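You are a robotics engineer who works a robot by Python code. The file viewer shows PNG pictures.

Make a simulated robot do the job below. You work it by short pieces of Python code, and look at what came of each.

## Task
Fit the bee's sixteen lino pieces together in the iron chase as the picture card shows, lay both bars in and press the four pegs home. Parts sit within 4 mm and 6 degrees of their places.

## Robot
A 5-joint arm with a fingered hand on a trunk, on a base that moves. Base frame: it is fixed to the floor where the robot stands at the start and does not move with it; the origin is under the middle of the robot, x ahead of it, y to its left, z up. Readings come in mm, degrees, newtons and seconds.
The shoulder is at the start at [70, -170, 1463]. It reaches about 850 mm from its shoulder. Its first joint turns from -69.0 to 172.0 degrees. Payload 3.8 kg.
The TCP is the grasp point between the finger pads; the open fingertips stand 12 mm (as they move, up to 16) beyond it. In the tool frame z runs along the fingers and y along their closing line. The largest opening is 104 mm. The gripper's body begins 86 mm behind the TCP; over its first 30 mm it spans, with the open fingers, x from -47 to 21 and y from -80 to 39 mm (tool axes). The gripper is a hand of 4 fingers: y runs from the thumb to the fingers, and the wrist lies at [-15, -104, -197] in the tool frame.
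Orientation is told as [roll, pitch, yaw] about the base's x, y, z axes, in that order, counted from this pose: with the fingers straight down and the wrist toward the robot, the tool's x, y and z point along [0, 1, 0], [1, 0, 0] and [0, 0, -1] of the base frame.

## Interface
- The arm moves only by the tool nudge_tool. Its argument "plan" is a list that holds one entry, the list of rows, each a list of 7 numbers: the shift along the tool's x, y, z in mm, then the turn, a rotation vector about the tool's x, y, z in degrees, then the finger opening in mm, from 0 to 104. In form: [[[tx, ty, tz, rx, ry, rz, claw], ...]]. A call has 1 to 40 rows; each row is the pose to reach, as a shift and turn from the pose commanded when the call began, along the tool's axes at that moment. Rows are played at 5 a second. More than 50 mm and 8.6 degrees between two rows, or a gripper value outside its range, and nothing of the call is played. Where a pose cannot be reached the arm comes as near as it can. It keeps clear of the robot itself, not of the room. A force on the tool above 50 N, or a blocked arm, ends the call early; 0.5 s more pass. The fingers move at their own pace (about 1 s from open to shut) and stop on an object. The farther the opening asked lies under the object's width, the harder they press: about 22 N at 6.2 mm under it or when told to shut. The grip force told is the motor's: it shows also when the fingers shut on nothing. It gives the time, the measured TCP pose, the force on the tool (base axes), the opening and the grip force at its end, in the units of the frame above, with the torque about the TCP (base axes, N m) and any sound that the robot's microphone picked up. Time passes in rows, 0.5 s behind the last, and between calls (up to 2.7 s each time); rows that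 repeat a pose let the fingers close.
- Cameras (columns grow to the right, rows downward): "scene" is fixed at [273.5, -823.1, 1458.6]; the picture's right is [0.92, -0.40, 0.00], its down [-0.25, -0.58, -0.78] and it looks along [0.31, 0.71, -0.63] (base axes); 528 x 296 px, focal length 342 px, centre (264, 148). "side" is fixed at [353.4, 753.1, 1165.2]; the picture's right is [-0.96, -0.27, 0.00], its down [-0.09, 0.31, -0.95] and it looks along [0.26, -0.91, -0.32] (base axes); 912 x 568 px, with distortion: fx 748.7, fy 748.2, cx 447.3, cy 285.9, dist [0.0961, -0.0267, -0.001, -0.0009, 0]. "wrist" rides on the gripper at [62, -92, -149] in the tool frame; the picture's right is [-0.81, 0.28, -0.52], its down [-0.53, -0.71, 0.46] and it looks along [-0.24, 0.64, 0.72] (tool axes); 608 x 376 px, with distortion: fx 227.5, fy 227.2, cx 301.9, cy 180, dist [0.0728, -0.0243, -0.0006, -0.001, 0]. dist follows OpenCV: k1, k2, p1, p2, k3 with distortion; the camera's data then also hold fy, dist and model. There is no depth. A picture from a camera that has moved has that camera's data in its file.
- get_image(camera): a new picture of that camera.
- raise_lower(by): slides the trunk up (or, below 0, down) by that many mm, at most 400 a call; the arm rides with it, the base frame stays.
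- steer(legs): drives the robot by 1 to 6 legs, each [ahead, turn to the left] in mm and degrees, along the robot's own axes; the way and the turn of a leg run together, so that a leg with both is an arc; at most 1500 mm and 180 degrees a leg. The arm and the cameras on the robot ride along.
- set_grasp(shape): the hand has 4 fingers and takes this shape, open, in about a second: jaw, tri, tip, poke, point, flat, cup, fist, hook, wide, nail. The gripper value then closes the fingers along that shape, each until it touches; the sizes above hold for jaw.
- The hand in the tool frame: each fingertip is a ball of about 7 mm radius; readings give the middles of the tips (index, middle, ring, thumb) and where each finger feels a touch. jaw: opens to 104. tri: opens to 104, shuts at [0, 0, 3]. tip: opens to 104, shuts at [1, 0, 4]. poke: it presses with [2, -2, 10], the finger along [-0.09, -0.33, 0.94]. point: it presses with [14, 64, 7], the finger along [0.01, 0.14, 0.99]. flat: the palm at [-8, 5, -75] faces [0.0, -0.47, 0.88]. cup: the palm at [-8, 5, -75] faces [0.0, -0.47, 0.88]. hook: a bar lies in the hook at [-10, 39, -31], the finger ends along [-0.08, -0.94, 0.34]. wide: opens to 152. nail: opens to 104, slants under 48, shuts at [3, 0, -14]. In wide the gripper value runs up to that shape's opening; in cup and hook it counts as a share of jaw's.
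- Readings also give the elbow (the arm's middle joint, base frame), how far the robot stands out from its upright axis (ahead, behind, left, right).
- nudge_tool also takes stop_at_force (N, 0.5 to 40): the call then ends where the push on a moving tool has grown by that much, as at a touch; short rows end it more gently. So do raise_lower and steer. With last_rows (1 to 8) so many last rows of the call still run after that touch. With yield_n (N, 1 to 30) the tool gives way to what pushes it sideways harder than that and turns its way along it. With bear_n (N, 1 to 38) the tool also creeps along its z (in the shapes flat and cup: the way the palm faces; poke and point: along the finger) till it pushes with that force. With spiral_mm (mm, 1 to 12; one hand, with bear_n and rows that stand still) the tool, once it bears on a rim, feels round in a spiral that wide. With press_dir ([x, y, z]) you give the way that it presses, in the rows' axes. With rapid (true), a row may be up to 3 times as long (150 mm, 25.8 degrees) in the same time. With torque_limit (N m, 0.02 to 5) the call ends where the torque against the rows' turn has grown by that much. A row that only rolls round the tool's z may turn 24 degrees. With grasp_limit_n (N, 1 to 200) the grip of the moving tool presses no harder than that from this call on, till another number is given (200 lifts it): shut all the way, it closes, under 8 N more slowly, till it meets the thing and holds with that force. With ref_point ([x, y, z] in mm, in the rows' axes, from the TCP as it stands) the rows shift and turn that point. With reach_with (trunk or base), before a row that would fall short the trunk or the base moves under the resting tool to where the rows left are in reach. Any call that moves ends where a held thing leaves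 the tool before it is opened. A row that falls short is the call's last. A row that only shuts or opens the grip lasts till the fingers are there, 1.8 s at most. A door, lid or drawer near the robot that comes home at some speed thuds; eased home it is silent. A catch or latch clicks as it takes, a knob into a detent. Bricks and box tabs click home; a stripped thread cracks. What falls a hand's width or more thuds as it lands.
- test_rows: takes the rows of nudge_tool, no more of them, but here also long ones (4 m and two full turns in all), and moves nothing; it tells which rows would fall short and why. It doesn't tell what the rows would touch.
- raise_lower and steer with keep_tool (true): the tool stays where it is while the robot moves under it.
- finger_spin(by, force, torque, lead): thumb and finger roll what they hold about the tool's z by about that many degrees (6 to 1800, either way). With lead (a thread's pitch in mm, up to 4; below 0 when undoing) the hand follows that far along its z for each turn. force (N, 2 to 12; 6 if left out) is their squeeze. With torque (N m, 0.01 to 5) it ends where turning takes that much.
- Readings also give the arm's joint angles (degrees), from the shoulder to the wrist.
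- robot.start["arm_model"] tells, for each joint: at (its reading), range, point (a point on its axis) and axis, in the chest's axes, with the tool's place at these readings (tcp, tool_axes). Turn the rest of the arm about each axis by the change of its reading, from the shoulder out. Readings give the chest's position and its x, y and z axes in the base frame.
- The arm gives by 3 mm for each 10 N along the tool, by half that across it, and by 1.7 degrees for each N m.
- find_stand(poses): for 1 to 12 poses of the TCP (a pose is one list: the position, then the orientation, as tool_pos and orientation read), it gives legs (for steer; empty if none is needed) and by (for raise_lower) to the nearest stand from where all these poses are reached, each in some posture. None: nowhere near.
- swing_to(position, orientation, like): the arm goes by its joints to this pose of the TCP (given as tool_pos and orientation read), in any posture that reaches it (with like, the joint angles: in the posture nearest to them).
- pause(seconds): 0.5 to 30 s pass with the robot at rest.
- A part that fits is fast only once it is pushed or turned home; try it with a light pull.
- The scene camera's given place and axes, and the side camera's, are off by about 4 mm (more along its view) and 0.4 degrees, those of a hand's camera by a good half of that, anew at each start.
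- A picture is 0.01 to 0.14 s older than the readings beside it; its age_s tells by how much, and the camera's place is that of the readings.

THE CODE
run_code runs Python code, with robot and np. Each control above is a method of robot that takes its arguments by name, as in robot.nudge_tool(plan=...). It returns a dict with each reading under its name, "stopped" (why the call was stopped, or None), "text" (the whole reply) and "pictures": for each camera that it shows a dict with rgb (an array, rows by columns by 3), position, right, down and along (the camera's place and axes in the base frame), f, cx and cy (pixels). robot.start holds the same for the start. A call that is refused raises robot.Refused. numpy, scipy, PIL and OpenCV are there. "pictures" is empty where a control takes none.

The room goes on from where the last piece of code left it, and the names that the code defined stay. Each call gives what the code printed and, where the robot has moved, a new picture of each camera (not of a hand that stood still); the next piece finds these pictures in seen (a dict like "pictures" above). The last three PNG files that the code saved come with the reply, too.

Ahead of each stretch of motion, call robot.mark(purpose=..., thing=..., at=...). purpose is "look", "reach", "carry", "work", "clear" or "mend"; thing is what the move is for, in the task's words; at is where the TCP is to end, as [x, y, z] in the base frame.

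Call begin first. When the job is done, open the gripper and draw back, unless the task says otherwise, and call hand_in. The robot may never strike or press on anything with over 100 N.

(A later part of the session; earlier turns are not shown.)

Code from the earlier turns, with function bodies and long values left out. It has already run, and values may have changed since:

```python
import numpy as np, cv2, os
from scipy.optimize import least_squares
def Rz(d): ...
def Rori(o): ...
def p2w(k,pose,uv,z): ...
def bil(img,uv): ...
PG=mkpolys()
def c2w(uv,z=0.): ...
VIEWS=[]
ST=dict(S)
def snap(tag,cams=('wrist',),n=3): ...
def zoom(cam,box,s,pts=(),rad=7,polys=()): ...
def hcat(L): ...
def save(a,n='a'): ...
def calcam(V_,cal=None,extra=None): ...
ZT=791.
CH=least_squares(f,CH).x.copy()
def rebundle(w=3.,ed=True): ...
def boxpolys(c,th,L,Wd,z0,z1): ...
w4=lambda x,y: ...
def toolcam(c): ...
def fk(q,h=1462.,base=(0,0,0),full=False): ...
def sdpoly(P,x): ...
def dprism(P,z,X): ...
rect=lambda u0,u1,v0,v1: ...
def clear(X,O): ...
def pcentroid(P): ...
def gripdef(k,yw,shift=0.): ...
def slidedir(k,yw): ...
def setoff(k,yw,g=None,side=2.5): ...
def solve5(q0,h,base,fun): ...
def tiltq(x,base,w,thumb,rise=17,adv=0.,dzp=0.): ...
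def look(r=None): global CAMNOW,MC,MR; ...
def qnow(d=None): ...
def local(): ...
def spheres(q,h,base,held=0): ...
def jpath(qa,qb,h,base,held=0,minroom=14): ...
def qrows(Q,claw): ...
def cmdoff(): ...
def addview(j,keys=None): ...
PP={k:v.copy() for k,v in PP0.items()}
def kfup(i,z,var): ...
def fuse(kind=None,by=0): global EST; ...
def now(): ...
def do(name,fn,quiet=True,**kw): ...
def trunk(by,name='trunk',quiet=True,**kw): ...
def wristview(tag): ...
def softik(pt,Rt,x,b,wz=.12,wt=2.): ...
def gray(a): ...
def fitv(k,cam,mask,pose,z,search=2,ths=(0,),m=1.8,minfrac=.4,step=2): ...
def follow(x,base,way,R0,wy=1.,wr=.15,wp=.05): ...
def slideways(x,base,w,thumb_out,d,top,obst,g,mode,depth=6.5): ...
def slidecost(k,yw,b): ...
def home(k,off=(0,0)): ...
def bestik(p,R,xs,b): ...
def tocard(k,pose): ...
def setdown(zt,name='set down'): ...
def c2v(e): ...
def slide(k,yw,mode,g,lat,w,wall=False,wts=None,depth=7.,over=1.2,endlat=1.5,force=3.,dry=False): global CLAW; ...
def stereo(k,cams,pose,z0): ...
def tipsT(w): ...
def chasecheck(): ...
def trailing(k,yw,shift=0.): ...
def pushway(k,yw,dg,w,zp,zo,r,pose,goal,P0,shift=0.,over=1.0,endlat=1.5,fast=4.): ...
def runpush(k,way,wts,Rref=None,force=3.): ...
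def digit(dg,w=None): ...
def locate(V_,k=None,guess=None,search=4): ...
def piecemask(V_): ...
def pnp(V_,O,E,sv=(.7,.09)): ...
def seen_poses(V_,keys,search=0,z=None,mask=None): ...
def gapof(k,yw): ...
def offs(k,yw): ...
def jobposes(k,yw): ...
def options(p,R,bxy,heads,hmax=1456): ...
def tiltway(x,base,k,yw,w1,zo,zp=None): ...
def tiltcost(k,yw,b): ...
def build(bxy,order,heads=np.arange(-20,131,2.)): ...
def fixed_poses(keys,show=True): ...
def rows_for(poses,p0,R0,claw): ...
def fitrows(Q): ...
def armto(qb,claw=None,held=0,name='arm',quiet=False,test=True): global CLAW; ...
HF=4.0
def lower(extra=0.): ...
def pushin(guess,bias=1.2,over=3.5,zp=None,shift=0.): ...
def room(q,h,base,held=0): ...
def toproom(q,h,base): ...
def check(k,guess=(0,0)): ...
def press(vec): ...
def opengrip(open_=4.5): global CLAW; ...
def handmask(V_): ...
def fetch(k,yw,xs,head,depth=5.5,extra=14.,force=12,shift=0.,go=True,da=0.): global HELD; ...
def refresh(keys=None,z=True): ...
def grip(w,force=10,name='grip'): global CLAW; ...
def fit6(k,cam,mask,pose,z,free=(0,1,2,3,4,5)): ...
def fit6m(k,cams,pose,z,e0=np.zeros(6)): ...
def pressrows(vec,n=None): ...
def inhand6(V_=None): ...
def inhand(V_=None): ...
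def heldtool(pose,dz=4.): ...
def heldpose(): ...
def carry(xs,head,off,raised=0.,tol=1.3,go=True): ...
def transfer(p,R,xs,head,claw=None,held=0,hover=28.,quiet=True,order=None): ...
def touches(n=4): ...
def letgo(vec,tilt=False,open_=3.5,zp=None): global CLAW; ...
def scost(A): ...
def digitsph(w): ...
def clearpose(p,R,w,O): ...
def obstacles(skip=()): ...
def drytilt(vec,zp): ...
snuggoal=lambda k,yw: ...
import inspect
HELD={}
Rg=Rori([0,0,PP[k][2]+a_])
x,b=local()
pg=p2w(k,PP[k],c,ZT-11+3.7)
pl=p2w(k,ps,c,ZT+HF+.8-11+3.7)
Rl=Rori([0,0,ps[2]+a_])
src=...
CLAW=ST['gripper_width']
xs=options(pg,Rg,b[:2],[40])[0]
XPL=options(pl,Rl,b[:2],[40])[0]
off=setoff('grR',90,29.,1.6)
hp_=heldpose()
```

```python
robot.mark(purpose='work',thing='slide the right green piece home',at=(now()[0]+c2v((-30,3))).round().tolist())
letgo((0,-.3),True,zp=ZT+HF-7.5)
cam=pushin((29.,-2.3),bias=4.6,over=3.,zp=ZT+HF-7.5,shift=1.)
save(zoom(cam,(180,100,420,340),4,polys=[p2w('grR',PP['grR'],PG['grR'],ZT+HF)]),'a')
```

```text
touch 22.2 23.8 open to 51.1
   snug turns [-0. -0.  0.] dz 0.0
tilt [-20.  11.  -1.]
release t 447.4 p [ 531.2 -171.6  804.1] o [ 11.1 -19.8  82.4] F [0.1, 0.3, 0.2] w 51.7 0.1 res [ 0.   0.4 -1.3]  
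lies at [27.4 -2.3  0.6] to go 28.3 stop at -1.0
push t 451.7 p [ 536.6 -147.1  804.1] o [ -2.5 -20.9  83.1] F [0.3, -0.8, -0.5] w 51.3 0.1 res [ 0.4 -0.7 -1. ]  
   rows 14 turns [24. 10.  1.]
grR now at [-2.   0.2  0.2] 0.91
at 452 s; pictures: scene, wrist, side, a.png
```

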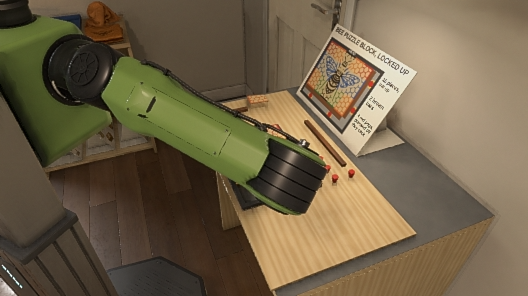

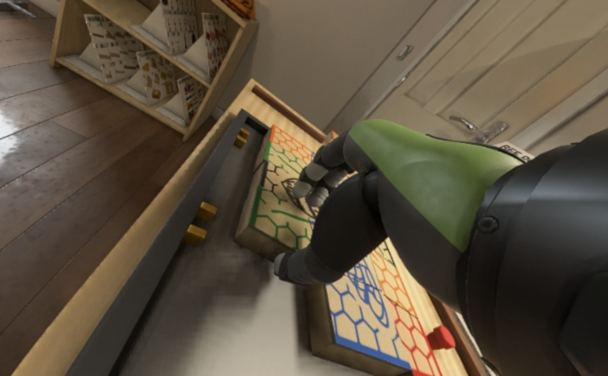

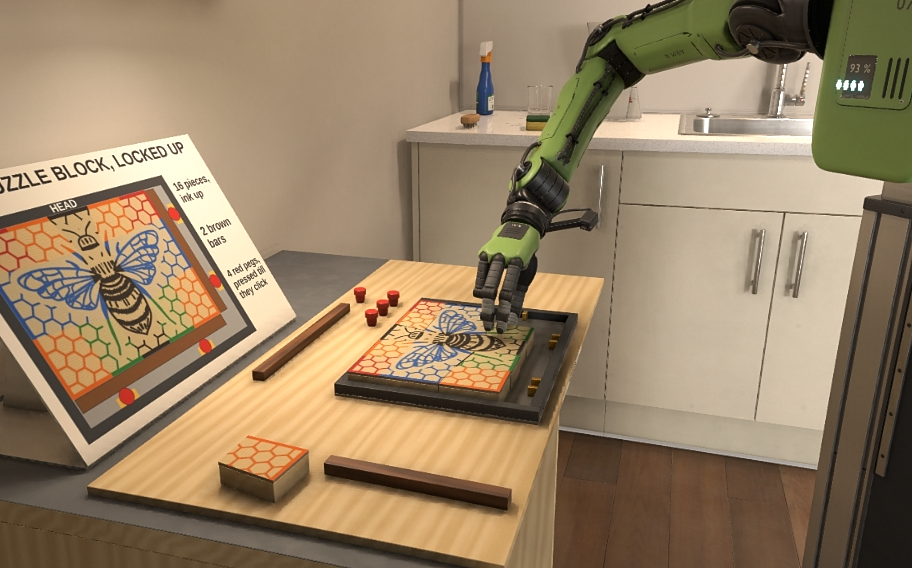

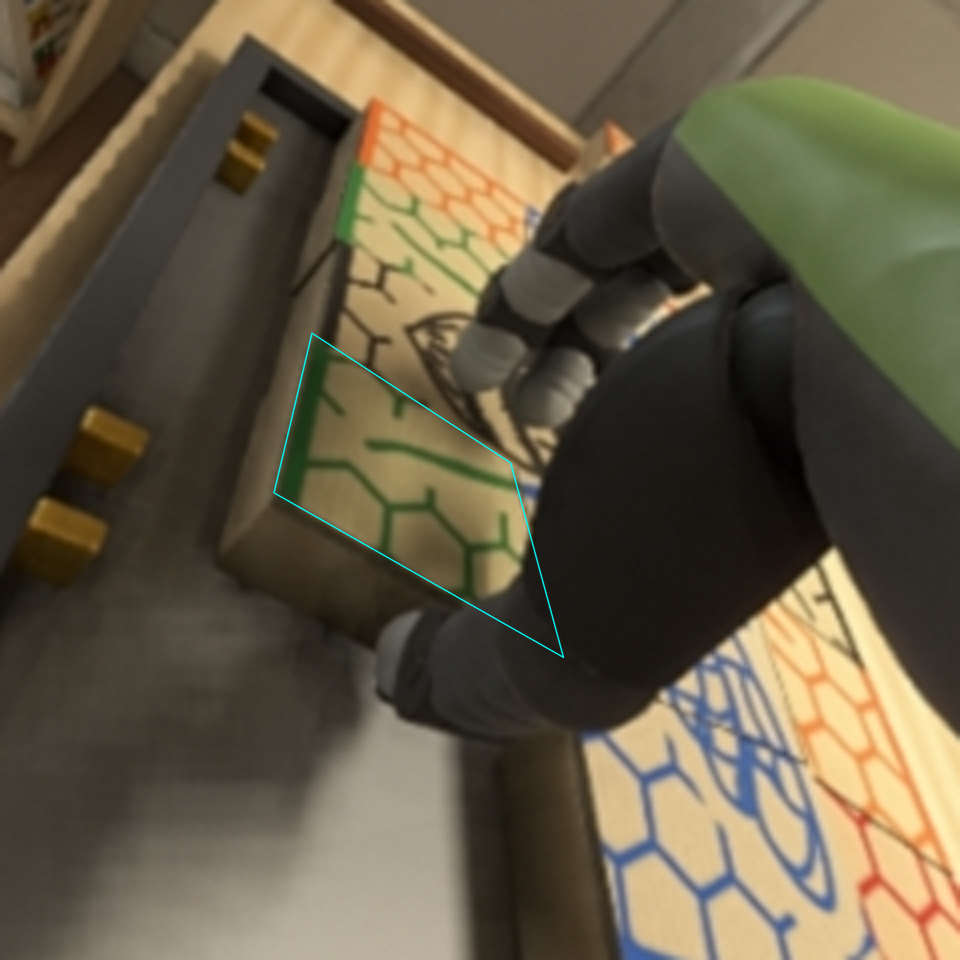

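```python
k='obR'; c,a_,w,_=gripdef(k,90); O=obstacles([k]); x,b=local(); print(w,a_,PP[k],slidedir(k,90))
for depth,r in((9,6.5),(9,5.5),(9,4.5),(7,4.5),(7,3)):
  for g in(18,19.5):
    ps=home(k,setoff(k,90,g,1.5)); p=p2w(k,ps,c,ZT+HF+r-depth+3.7); R=Rori([0,0,ps[2]+a_])
    print(depth,r,g,setoff(k,90,g,1.5).round(1),clearpose(p,R,w-3,O),clearpose(p,R,w+2,O))
pg=p2w(k,PP[k],c,ZT-9+3.7); Rg=Rori([0,0,PP[k][2]+a_]); print(options(pg,Rg,b[:2],range(50,100,5)).round(2))
ps=home(k,setoff(k,90,19,1.5)); pl=p2w(k,ps,c,ZT+HF+5.5-9+3.7); Rl=Rori([0,0,ps[2]+a_]); OP=options(pl,Rl,b[:2],range(50,100,5)); print(OP.round(2))
for xo in OP:
    bb=np.r_[b[:2],xo[6]]; way,dg,R0=tiltway(xo[:6],bb,k,90,w+2,ZT+HF+12.5,ZT+HF-3.5); d=-c2v(slidedir(k,90)[0]); way+=[(dg,way[-1][1]+d*s-[0,0,dz],w+2,way[-1][3]) for s,dz in((8,0),(16,3),(24,3))]
    Q2,err,rv=follow(xo[:6],bb,way,R0,.4,.15,.05); print(xo[6],round(err,2),rv.round().tolist(),[min(a[0][0],a[1][0]) for a in [clearpose(*fk(q,xo[5],bb),w+2,O) for q in Q2]])
```

```text
52.21446863948862 85.1634165542647 [687.23 211.82  -7.66] (array([ 1.  , -0.08]), array([0.08, 1.  ]))
9 6.5 18 [18.1  0. ] [(3.5, 'grR'), (1.3, 'g4')] [(1.7, 'grR'), (1.3, 'g4')]
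9 6.5 19.5 [19.6 -0.1] [(4.5, 'grR'), (1.3, 'g4')] [(3.1, 'grR'), (1.3, 'wR')]
9 5.5 18 [18.1  0. ] [(2.8, 'grR'), (0.3, 'g4')] [(1.4, 'grR'), (0.3, 'g4')]
9 5.5 19.5 [19.6 -0.1] [(3.8, 'grR'), (0.3, 'g4')] [(2.5, 'grR'), (0.3, 'wR')]
9 4.5 18 [18.1  0. ] [(2.0, 'grR'), (-0.7, 'g4')] [(0.8, 'grR'), (-0.7, 'g4')]
9 4.5 19.5 [19.6 -0.1] [(3.1, 'grR'), (-0.7, 'g4')] [(1.7, 'grR'), (-0.7, 'wR')]
7 4.5 18 [18.1  0. ] [(3.5, 'grR'), (1.3, 'g4')] [(1.7, 'grR'), (1.3, 'g4')]
7 4.5 19.5 [19.6 -0.1] [(4.5, 'grR'), (1.3, 'g4')] [(3.1, 'grR'), (1.3, 'wR')]
7 3 18 [18.1  0. ] [(2.4, 'grR'), (-0.2, 'g4')] [(1.2, 'grR'), (-0.2, 'g4')]
7 3 19.5 [19.6 -0.1] [(3.4, 'grR'), (-0.2, 'g4')] [(2.1, 'grR'), (-0.2, 'wR')]
[[ -44.89  139.23   83.28   18.23  129.76  986.1    65.      0.36]
 [ -49.47  129.74   84.46   11.41  123.89 1054.85   70.      0.25]
 [ -52.12  120.84   83.55    8.2   118.85 1101.67   75.      0.2 ]
 [ -53.63  111.98   81.88    6.5   113.98 1140.42   80.      0.21]
 [ -54.29  103.22   79.62    5.75  109.26 1174.79   85.      0.21]
 [ -54.28   94.77   76.14    6.35  104.84 1205.27   90.      0.22]
 [ -53.67   86.6    71.63    7.93  100.67 1233.8    95.      0.22]]
[[ -61.27   81.06  107.4     2.57   52.1  1286.27   50.      0.21]
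 [ -61.87   73.39  102.65    5.13   48.64 1311.24   55.      0.2 ]
 [ -61.92   66.12   97.39    8.21   45.66 1335.06   60.      0.19]
 [ -61.41   59.24   91.49   11.76   43.1  1358.23   65.      0.18]
 [ -60.31   52.74   84.82   15.79   40.92 1381.17   70.      0.17]
 [ -58.53   46.61   77.14   20.39   39.07 1404.26   75.      0.15]
 [ -55.92   40.87   68.05   25.72   37.53 1427.7    80.      0.16]
 [ -52.24   35.55   56.95   32.12   36.26 1451.19   85.      0.18]]
50.0 0.01 [[-4.0, 4.0, -0.0], [-8.0, 5.0, -0.0], [-11.0, 6.0, -1.0], [-15.0, 7.0, -1.0], [-15.0, 5.0, -1.0], [-17.0, 3.0, -0.0], [-17.0, 1.0, -0.0]] [0.0, -0.3, -0.6, -0.9, 0.2, 4.5, 4.6]
55.0 0.01 [[-4.0, 3.0, -0.0], [-8.0, 5.0, -1.0], [-11.0, 6.0, -1.0], [-15.0, 7.0, -1.0], [-15.0, 6.0, -1.0], [-17.0, 4.0, -1.0], [-17.0, 3.0, -0.0]] [0.1, -0.3, -0.6, -0.9, 0.2, 4.5, 4.7]
60.0 0.01 [[-4.0, 3.0, -0.0], [-8.0, 5.0, -1.0], [-11.0, 6.0, -1.0], [-15.0, 7.0, -1.0], [-15.0, 6.0, -1.0], [-17.0, 5.0, -1.0], [-17.0, 4.0, -1.0]] [0.1, -0.3, -0.6, -0.9, 0.2, 4.5, 4.7]
65.0 0.01 [[-4.0, 3.0, -0.0], [-8.0, 4.0, -0.0], [-11.0, 6.0, -1.0], [-15.0, 6.0, -1.0], [-15.0, 6.0, -1.0], [-17.0, 5.0, -1.0], [-17.0, 5.0, -1.0]] [0.1, -0.3, -0.6, -0.9, 0.3, 4.5, 4.7]
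70.0 0.01 [[-4.0, 2.0, -0.0], [-8.0, 4.0, -0.0], [-11.0, 5.0, -1.0], [-15.0, 6.0, -1.0], [-15.0, 6.0, -1.0], [-17.0, 5.0, -1.0], [-17.0, 5.0, -1.0]] [0.1, -0.3, -0.6, -0.9, 0.3, 4.5, 4.7]
75.0 0.01 [[-4.0, 2.0, -0.0], [-8.0, 4.0, -0.0], [-11.0, 5.0, -1.0], [-15.0, 5.0, -1.0], [-15.0, 5.0, -1.0], [-17.0, 5.0, -1.0], [-17.0, 5.0, -1.0]] [0.1, -0.3, -0.6, -0.9, 0.3, 4.5, 4.7]
80.0 0.01 [[-4.0, 2.0, -0.0], [-7.0, 3.0, -0.0], [-11.0, 4.0, -0.0], [-15.0, 5.0, -1.0], [-15.0, 5.0, -1.0], [-17.0, 5.0, -1.0], [-17.0, 5.0, -1.0]] [0.1, -0.3, -0.6, -0.9, 0.2, 4.5, 4.7]
85.0 0.0 [[-4.0, 2.0, -0.0], [-7.0, 3.0, -0.0], [-11.0, 3.0, -0.0], [-14.0, 3.0, -0.0], [-15.0, 3.0, -0.0], [-17.0, 3.0, -0.0], [-17.0, 3.0, -0.0]] [0.1, -0.3, -0.6, -0.9, 0.1, 4.5, 4.7]
at 452 s; pictures: none, as the robot has not moved
```

```python
xs=options(pg,Rg,b[:2],[80])[0]; XPL=options(pl,Rl,b[:2],[80])[0]
fetch('obR',90,xs,80.,depth=8.7,extra=14.,force=16)
```

```text
arm t 457.8 {'room': 22, 'tilt': 21, 'length': 283, 'rows': 11} 11 dq 0.6
hover: seen [-0.1  0.9  0.1] 0.94 error [-0.1  0. ] -0.2
grip t 462.6 p [686.2 210.8 786.7] o [-0.   0.3 77.3] F [-0.2, 0.0, 0.4] w 46.4 15.8 res [-0.3 -0.4  0.1]  
held: moved [-0.7 -0.9 -1.8] 0.81 touch [[7.9, 26.9, 4.1], [-9.4, 25.8, 2.6], None, [0.1, -25.8, 3.2]] depth 9.8
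at 463 s; pictures: scene, wrist, side
```

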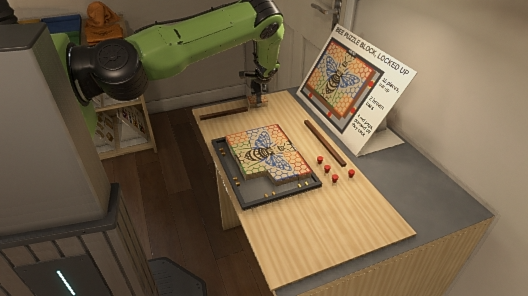

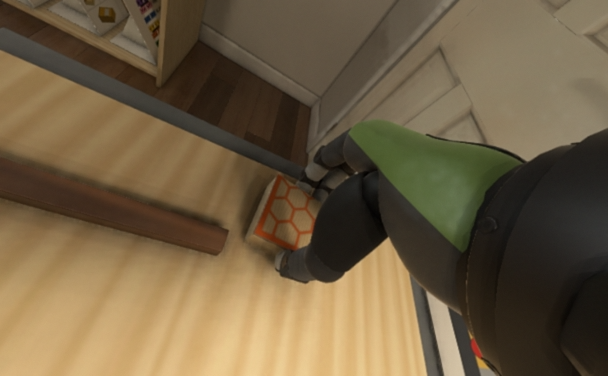

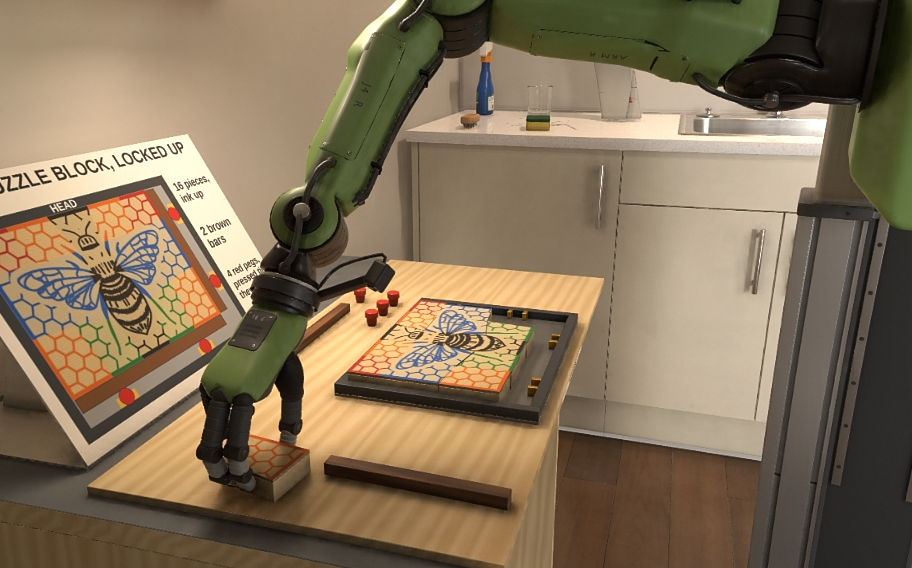

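```python
refresh(); VFIX=VIEWS[-2:]
V_=wristview('held obR'); cam=calcam(V_); o=inhand6(V_); print(o['pose'],o['ncc'],o['frac'],HELD['pose'])
print(fit6(k,cam,handmask(V_),HELD['pose'],ZT))
cs=calcam(VFIX[0]); o2=fitv('obR',cs,handmask(VFIX[0]),PP['obR'],ZT,2,(-3,0,3),minfrac=.2); print(o2 and (o2['pose'],o2['ncc'],o2['frac']))
save(hcat([zoom(cam,(230,150,350,290),5,polys=[p2w(k,HELD['pose'],PG[k],ZT)]),zoom(cs,(190,390,330,530),5,polys=[p2w(k,HELD['pose'],PG[k],ZT)])]),'a')
```

```text
redL [-1.0, -0.9, -0.1]; otL [-0.7, -0.9, -0.1]; head [-0.9, -0.9, -0.1]; otR [0.8, -1.2, -0.0]; redR [1.9, -1.0, -0.0]; boL [-1.1, -1.2, -0.1]; wingL [-1.6, -0.9, 0.1]; thorax [-2.0, -0.7, -0.1]; abd [-1.8, -0.5, -0.3]; wingR [-2.1, -0.4, -0.1]; boR [-1.4, -1.1, 0.1]; obL [-1.2, -0.8, 0.0]; grL [-1.3, 0.9, 0.1]; tail [-1.7, -0.9, 0.0]; grR [-2.1, 0.3, 0.1]; 
[686.57 210.96  -9.51] 0.8038349962737292 0.5931453841901603 [686.57 210.97  -9.49]
(array([ 0.39,  0.43, -0.88, -1.13,  0.27, -0.31]), np.float64(0.81133763317133))
(array([687.38, 210.27,  -9.32]), 0.9157070675290714, 0.3676064123825318)
at 463 s; pictures: a.png
```

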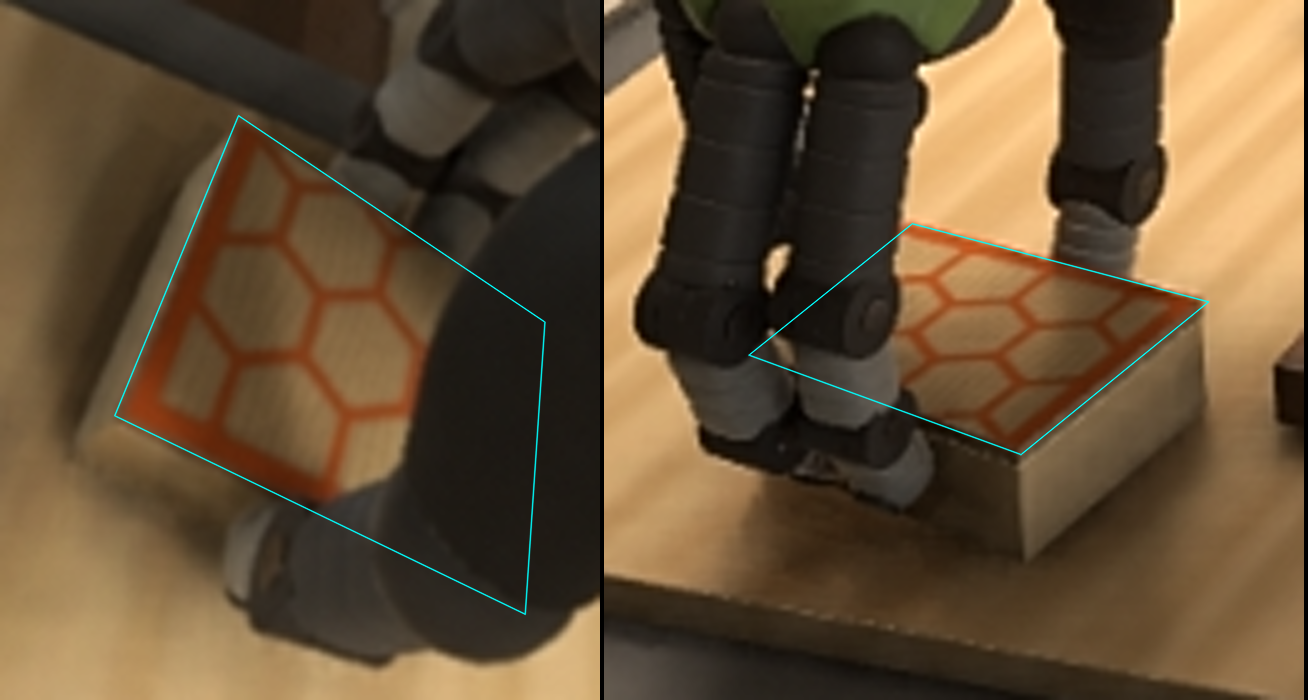

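```python
off=setoff('obR',90,18.3,1.6); print(off)
carry(XPL,80.,off,raised=7.4)
print(HELD, ST.get('touch'))
```

```text
[18.37  0.12]
arm t 470.3 {'room': 17, 'tilt': 3, 'length': 526, 'rows': 15} 15 dq 0.3
over place: slip [-0.2 -0.8  0.7] view says [0.1 0.9 0.2] error (u,v) [-1.6 -2.6] 0.7
over place: slip [-0.1 -0.3  0.3] view says [0.5 0.9 0.7] error (u,v) [-0.7 -0.4] 0.3
{'k': 'obR', 'yw': 90, 'pose': array([686.42, 210.28,  -8.87]), 'tool': (array([686.16, 210.81, 786.7 ]), array([[-0.98,  0.22, -0.  ],
       [ 0.22,  0.98, -0.01],
       [-0.  , -0.01, -1.  ]])), 'w': np.float64(51.61446863948862), 'ec': array([0.48, 0.95, 0.73]), 'er': array([-0.68, -0.42]), 'z': np.float64(798.1019352899933)} [[7.5, 25.8, 3.6], [-7.3, 25.3, 3.7], None, [-0.5, -26.4, 2.9]]
at 472 s; pictures: scene, wrist, side
```

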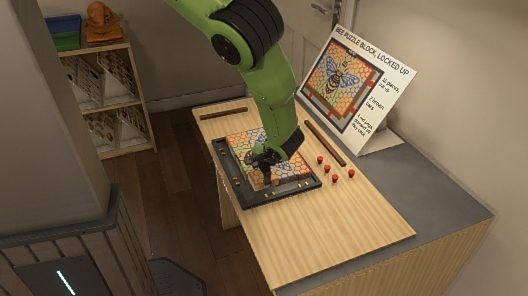

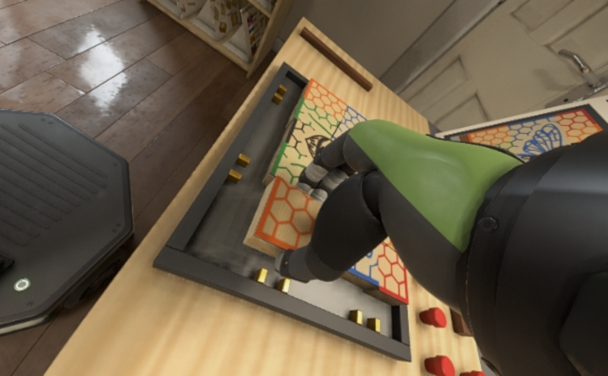

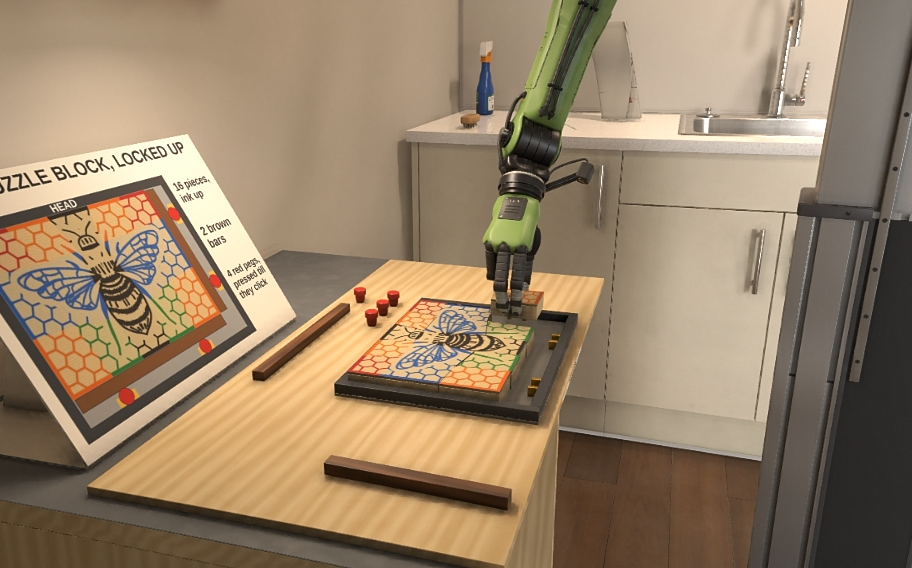

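```python
lower(); hp_=heldpose(); print(hp_); drytilt((0,-.3),ZT+HF-2.3)
```

```text
set down t 473.5 p [ 529.9 -210.6  798.2] o [-0.   0.2 85.2] F [0.5, -0.5, -0.8] w 44.3 16.5 res [-0.1 -0.9  0.9]  
[17.51  0.39  0.22  8.07]
   snug turns [-0. -0.  0.] dz 0.0
0.005938570309581337 [[-4.0, 2.0, -0.0], [-7.0, 3.0, -0.0], [-10.0, 4.0, -0.0], [-13.0, 4.0, -1.0], [-14.0, 5.0, -1.0], [-14.0, 5.0, -1.0], [-14.0, 5.0, -1.0]]
[(1.2, 'grR'), (1.6, 'g4')] [-57.  41.  69.  26.  37.]
[(3.8, 'grR'), (1.2, 'g4')] [-55.  41.  64.  33.  37.]
[(5.8, 'grR'), (0.9, 'g4')] [-54.  40.  60.  39.  37.]
[(7.7, 'grR'), (0.6, 'g4')] [-52.  39.  55.  46.  37.]
[(8.8, 'grR'), (0.3, 'g4')] [-50.  37.  50.  52.  36.]
[(4.4, 'grR'), (2.3, 'g4')] [-50.  38.  52.  50.  37.]
[(4.4, 'grR'), (10.3, 'g4')] [-50.  38.  54.  48.  37.]
[(4.4, 'grR'), (10.4, 'floor')] [-50.  38.  56.  46.  37.]
at 474 s; pictures: scene, wrist, side
```

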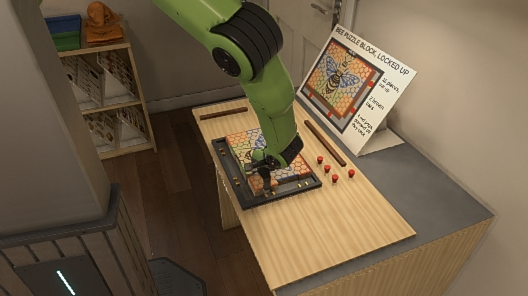

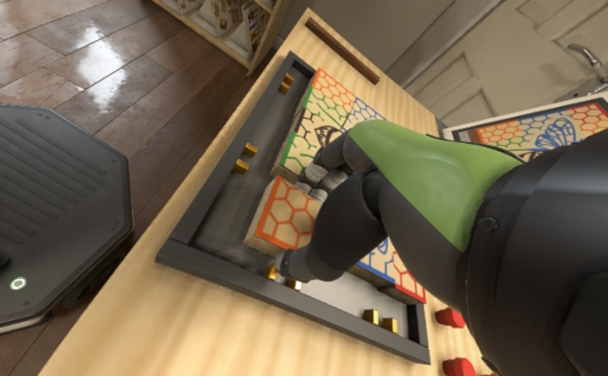

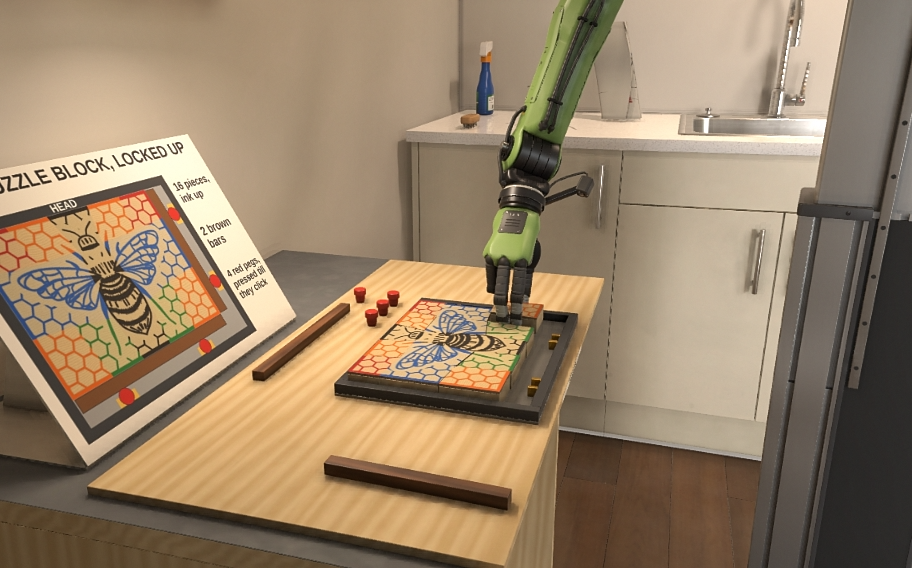

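```python
robot.mark(purpose='work',thing='slide the lower right orange piece home',at=(now()[0]+c2v((-20,0))).round().tolist())
letgo((0,-.6),True,open_=3.,zp=ZT+HF-2.0)
V_=wristview('released obR'); cam,e,o=locate(V_,'obR',home('obR',(17.5,0.)),4); print(tocard('obR',o['pose']),o['ncc'],fit6('obR',cam,handmask(V_),o['pose'],ZT+HF)); print(digit('T'),e)
save(zoom(cam,(180,100,420,340),4,polys=[p2w('obR',o['pose'],PG['obR'],ZT+HF)]),'a')
```

```text
touch 25.7 25.9 open to 54.8
   snug turns [-0. -0.  0.] dz 0.0
tilt [-13.   4.  -1.]
release t 476.4 p [ 531.9 -210.9  805.3] o [  4.3 -13.1  85.1] F [0.5, 0.3, -0.8] w 55.6 0.0 res [-0.5  1.2  0.6]  
[18.35 -0.2  -0.91] 0.9712649708491489 (array([-0.03, -0.07,  0.06,  0.41,  0.22,  0.15]), np.float64(0.9731991057678724))
[ 528.56 -244.3   794.19] [-0.07 -0.09  1.21  0.1   0.04 -0.04]
at 476 s; pictures: scene, wrist, side, a.png
```

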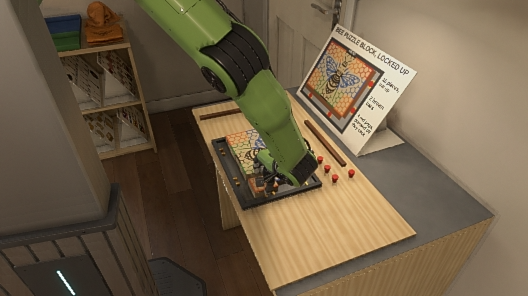

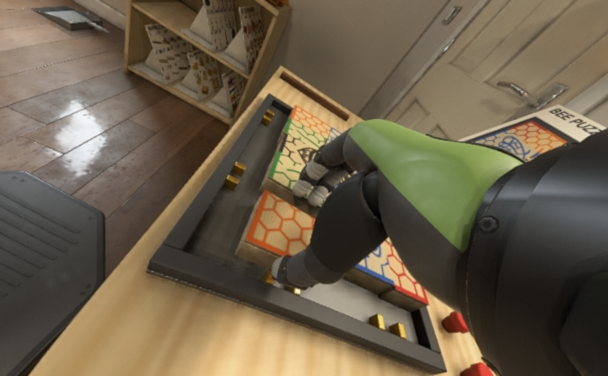

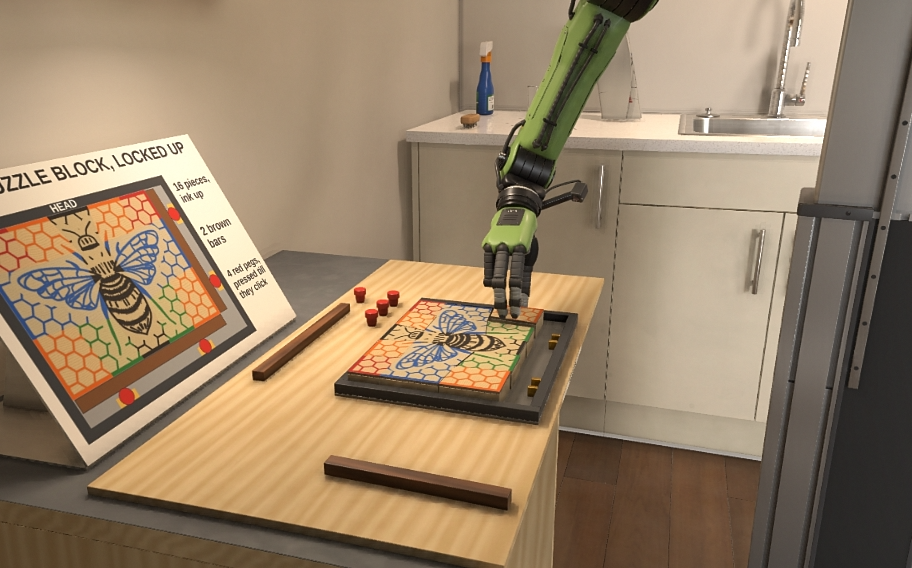

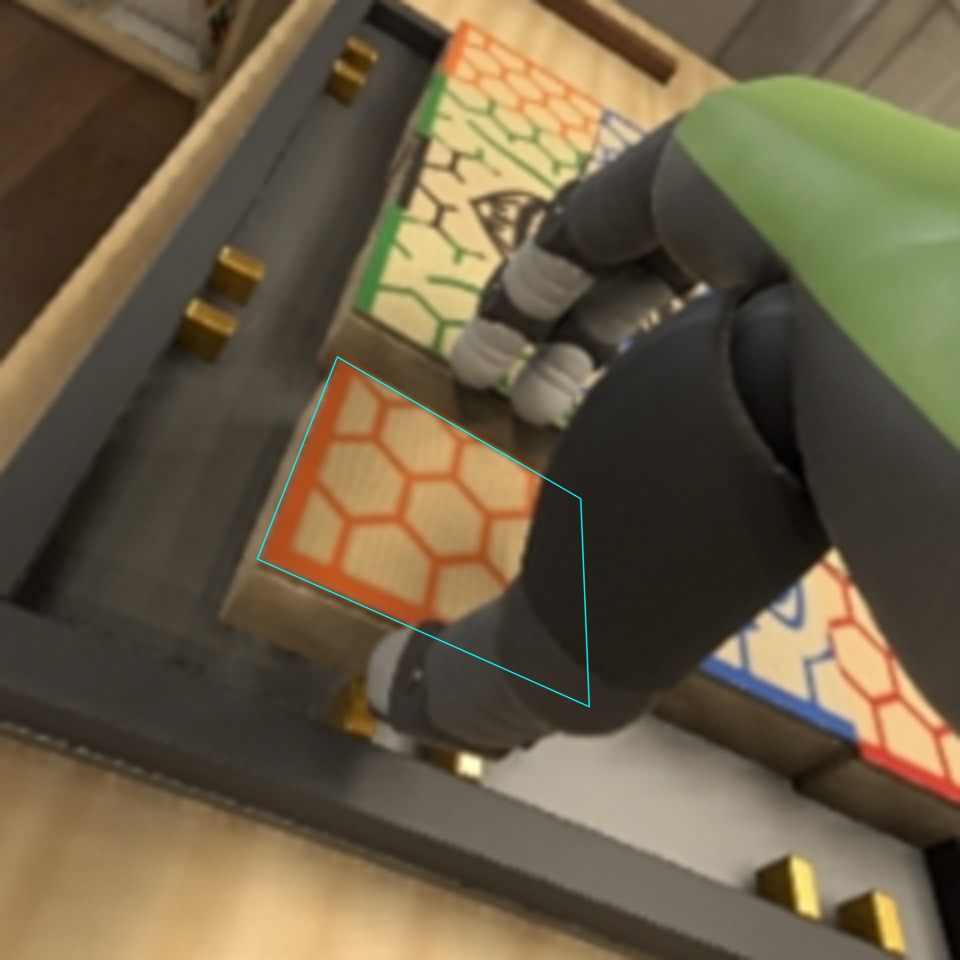

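```python
def w2c(X): 
    d=(np.atleast_2d(X)[:,:2]-CH[:2])@Rz(CH[2])[:2,:2]; return np.squeeze(-d[:,::-1])
print(w2c(c2w(np.array([[250.,100.]]))))
k='obR'; yw=90; PP[k]=o['pose']; cur=tocard(k,o['pose']); ed,n=slidedir(k,yw); goal=home(k,ed*-1.+n*(cur[:2]@n-2.2)); ec=np.r_[.7*e[:2],0]
way,L,lat=pushway(k,yw,'T',CLAW,794.,ZT+HF+12.5,7.7,o['pose']-ec,goal-ec,digit('T'),1.,3.8,.6,4.)
way=[(dg,np.r_[P[:2],794.-4.*np.clip((266.-w2c(P)[0])/6,0,1)],w_,zo) for dg,P,w_,zo in way]
way[-2:]=[(dg,np.r_[P[:2],P[2]+dz],w_,zo) for (dg,P,w_,zo),dz in zip(way[-2:],(1,2))]
print([(w2c(a[1]).round(1).tolist(),round(a[1][2],1)) for a in way])
runpush(k,way,(.4,.15,.05),HELD['R0'],2.5)
V_=wristview('pushed '+k); cam,e,o=locate(V_,k,goal,2); PP[k]=o['pose']; print(tocard(k,o['pose']),o['ncc'])
```

```text
[250. 100.]
[([276.6, 146.3], np.float64(794.0)), ([272.6, 146.0], np.float64(794.0)), ([268.6, 145.7], np.float64(794.0)), ([264.6, 145.4], np.float64(793.0)), ([260.6, 145.0], np.float64(790.4)), ([259.1, 144.9], np.float64(790.0)), ([258.0, 145.0], np.float64(790.0)), ([257.2, 145.1], np.float64(790.0)), ([256.4, 145.1], np.float64(790.0)), ([255.6, 145.2], np.float64(790.0)), ([254.8, 145.3], np.float64(790.0)), ([254.0, 145.3], np.float64(790.0)), ([253.2, 145.4], np.float64(790.0)), ([253.2, 145.1], np.float64(790.0)), ([253.1, 144.8], np.float64(790.0)), ([256.1, 144.6], np.float64(791.0)), ([259.1, 144.3], np.float64(792.0))]
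push t 480.3 p [ 535.1 -195.   805.1] o [  4.2 -15.4  85.2] F [0.1, 0.2, 0.5] w 54.2 0.0 res [0.5 0.7 0.9]  
   rows 13 turns [17.  4.  0.]
[-1.9  -1.32  0.01] 0.9502212489182879
at 480 s; pictures: scene, wrist, side
```

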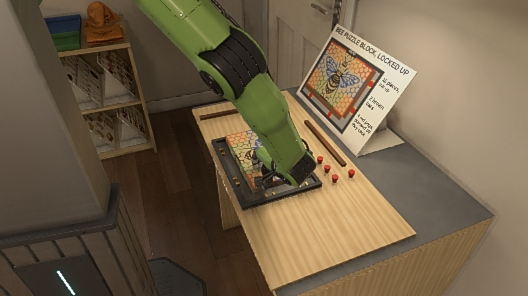

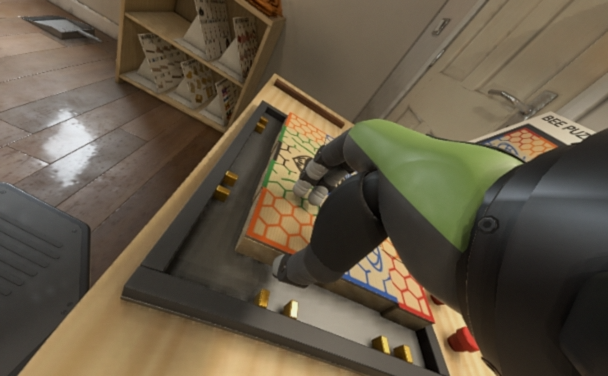

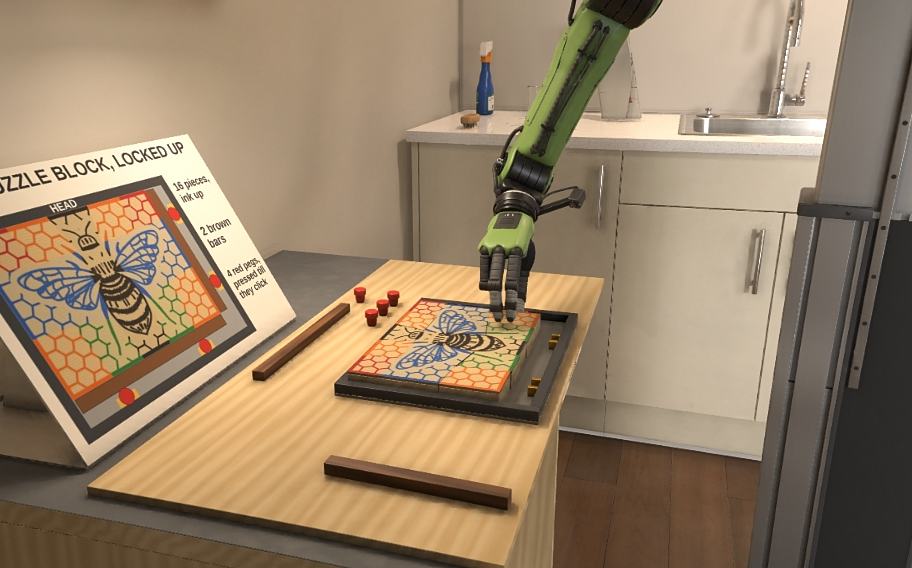

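```python
HELD={}
def viewcam(i):
    V_=VIEWS[i]
    if V_['name']!='wrist': return calcam(V_)
    return calcam(V_)
def autobox(cam,polys,pad=12):
    uv=np.vstack([cam.proj(P) for P in polys]); H,W=cam.img.shape[:2]
    return (max(uv[:,0].min()-pad,0),max(uv[:,1].min()-pad,0),min(uv[:,0].max()+pad,W),min(uv[:,1].max()+pad,H))
SB=np.array([545.3,185.3,-2.7,178,15,11.5]); LB=np.array([790.5,-100,88.8,248,15,11.5])
bp=lambda B:boxpolys(B[:2],B[2],B[3],B[4],770.8,770.8+B[5])
def vcat(L):
    W=max(a.shape[1] for a in L); return np.vstack([np.pad(a,((0,4),(0,W-a.shape[1]),(0,0))) for a in L])
ims=[]
for i in(170,168,169):
    cam=viewcam(i); ims.append(zoom(cam,autobox(cam,bp(SB)),5,polys=bp(SB)))
save(vcat(ims),'a')
cam=viewcam(170); a1=zoom(cam,autobox(cam,bp(LB)),7,polys=bp(LB)); cam=viewcam(171); a2=zoom(cam,autobox(cam,bp(LB)),9,polys=bp(LB)); save(hcat([a1,a2]),'b')
```

```text
at 480 s; pictures: b.png
```

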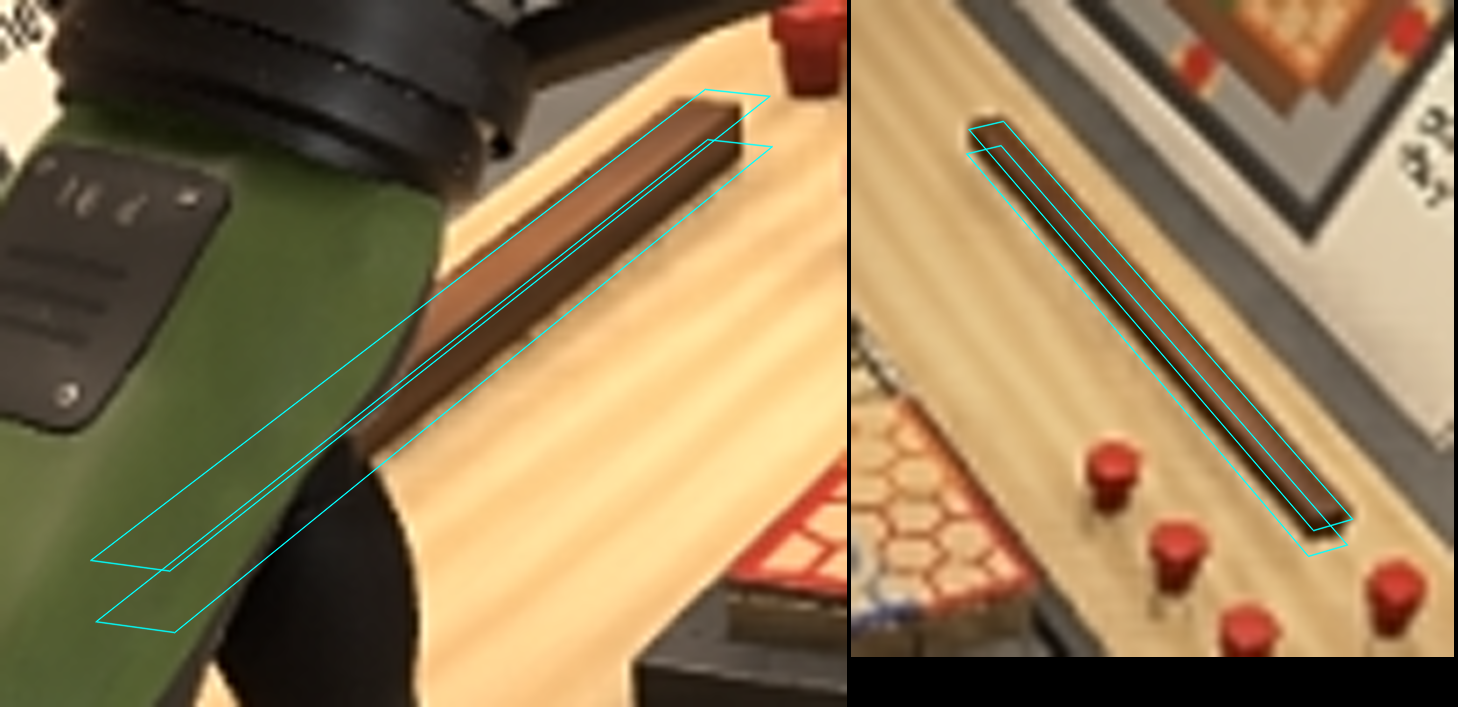

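```python
from scipy.spatial import ConvexHull
def boxedges(B,cam,z0=770.8):
    """visible edges of a box: silhouette edges and inner ones"""
    T,Bo=boxpolys(B[:2],B[2],B[3],B[4],z0,z0+B[5]); V=np.vstack([T,Bo]); c=V.mean(0)
    F=[(0,1,2,3),(4,5,6,7),(0,1,5,4),(1,2,6,5),(2,3,7,6),(3,0,4,7)]; vis=[]
    for f in F:
        m=V[list(f)].mean(0); vis.append((cam.C-m)@(m-c)>0)
    E={}
    for f,v in zip(F,vis):
        for i in range(4): E.setdefault(tuple(sorted((f[i],f[(i+1)%4]))),[]).append(v)
    return V,[(e,sum(v)) for e,v in E.items() if any(v)]
def findedge(img,mask,c,t,w,sign=None,thr=1.5):
    n=np.array([-t[1],t[0]]); ts=np.arange(-w,w+.01,.25); P=c+ts[None,:,None]*n+np.arange(-1,2)[:,None,None]*t; H,W=mask.shape
    if P.min()<2 or P[...,0].max()>W-3 or P[...,1].max()>H-3 or mask[P[...,1].round().astype(int),P[...,0].round().astype(int)].any(): return None
    g=np.gradient(bil(img,P).mean(0).mean(-1)); g=np.abs(g) if sign is None else g*sign; i=g.argmax()
    if g[i]<thr or i<2 or i>len(g)-3: return None
    gg=np.maximum(g-.5*g[i],0)*(np.abs(ts-ts[i])<1.6); return c+n*(gg@ts)/gg.sum(),n
def fitbox(B,cams,free=(0,1,2,3,4,5),ws=(6,3,2),z0=770.8,inner=True,anysign=False):
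    B=np.array(B,float); free=list(free)
    for w in ws:
        obs=[]
        for cam,mask in cams:
            img=cam.img.astype(np.float32); V,E=boxedges(B,cam,z0); cc=cam.proj(V.mean(0))
            for (a,b),nv in E:
                if nv==2 and (w>2 or not inner): continue
                L=np.linalg.norm(V[a]-V[b])
                for s in (np.linspace(.04,.96,16) if L>40 else (.3,.5,.7)):
                    X=V[a]+(V[b]-V[a])*s; Y=(X-cam.C)@cam.R.T
                    if Y[2]<20 or np.hypot(Y[0],Y[1])>1.7*Y[2]: continue
                    c=cam.proj(X); t=cam.proj(X+(V[b]-V[a])/L)-c; t/=np.linalg.norm(t); n=np.array([-t[1],t[0]]); sg=np.sign(n@(c-cam.proj(X+(V.mean(0)-X)*.05)))
                    r=findedge(img,mask,c,t,w,sg if nv==1 and not anysign else None)
                    if r: obs.append((cam,a,b,s,r[0],r[1]))
        def res(x):
            B1=B.copy(); B1[free]=x; V=np.vstack(boxpolys(B1[:2],B1[2],B1[3],B1[4],z0,z0+B1[5]))
            return np.r_[[(cam.proj(V[a]+(V[b]-V[a])*s)-uv)@n for cam,a,b,s,uv,n in obs],.02*(x-B[free])]
        r=least_squares(res,B[free],loss='soft_l1',f_scale=.4); B[free]=r.x
    return B,len(obs),float(np.sqrt(np.mean(r.fun**2)))
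snap('bars',('side','scene'),5); iS,iC=len(VIEWS)-2,len(VIEWS)-1
cm=lambda i:(viewcam(i),handmask(VIEWS[i]))
def wcm(i):
    cam,e,_=locate(VIEWS[i]); return cam,handmask(VIEWS[i])
SB1=fitbox(SB,[cm(iS),cm(iC)]); print(SB1)
SB2=fitbox(SB1[0],[cm(iS),cm(iC),cm(168),cm(169)]); print(SB2)
LB1=fitbox(LB+[4,3,0,0,0,0],[cm(iS),cm(iC)]); print(LB1)
ims=[]
for i in(iS,168,169):
    cam=viewcam(i); ims.append(zoom(cam,autobox(cam,bp(SB2[0])),5,polys=bp(SB2[0])))
save(vcat(ims),'a')
```

```text
(array([546.68, 189.94,  -2.54, 176.5 ,  14.95,  12.08]), 100, 0.3221725693418818)
(array([547.07, 191.26,  -2.32, 176.73,  18.94,  11.5 ]), 119, 0.5173250276890128)
(array([793.65, -93.62,  88.98, 248.05,  14.84,  11.84]), 113, 0.2481610199132734)
at 480 s; pictures: none, as the robot has not moved
```

```python
SB=SB1[0]; LB=LB1[0]
ims=[]
for i,s in((iS,5),(168,3),(169,3)):
    cam=viewcam(i); bx=autobox(cam,bp(SB)) if i==iS else (0,100,260,300); ims.append(zoom(cam,bx,s,polys=bp(SB))); print(ims[-1].shape)
save(ims[0],'a'); save(hcat(ims[1:]),'b'); cam=viewcam(iS); save(zoom(cam,(240,270,420,395),7,polys=bp(LB)),'c')
```

```text
(395, 1060, 3)
(600, 780, 3)
(600, 780, 3)
at 480 s; pictures: a.png, b.png, c.png
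```

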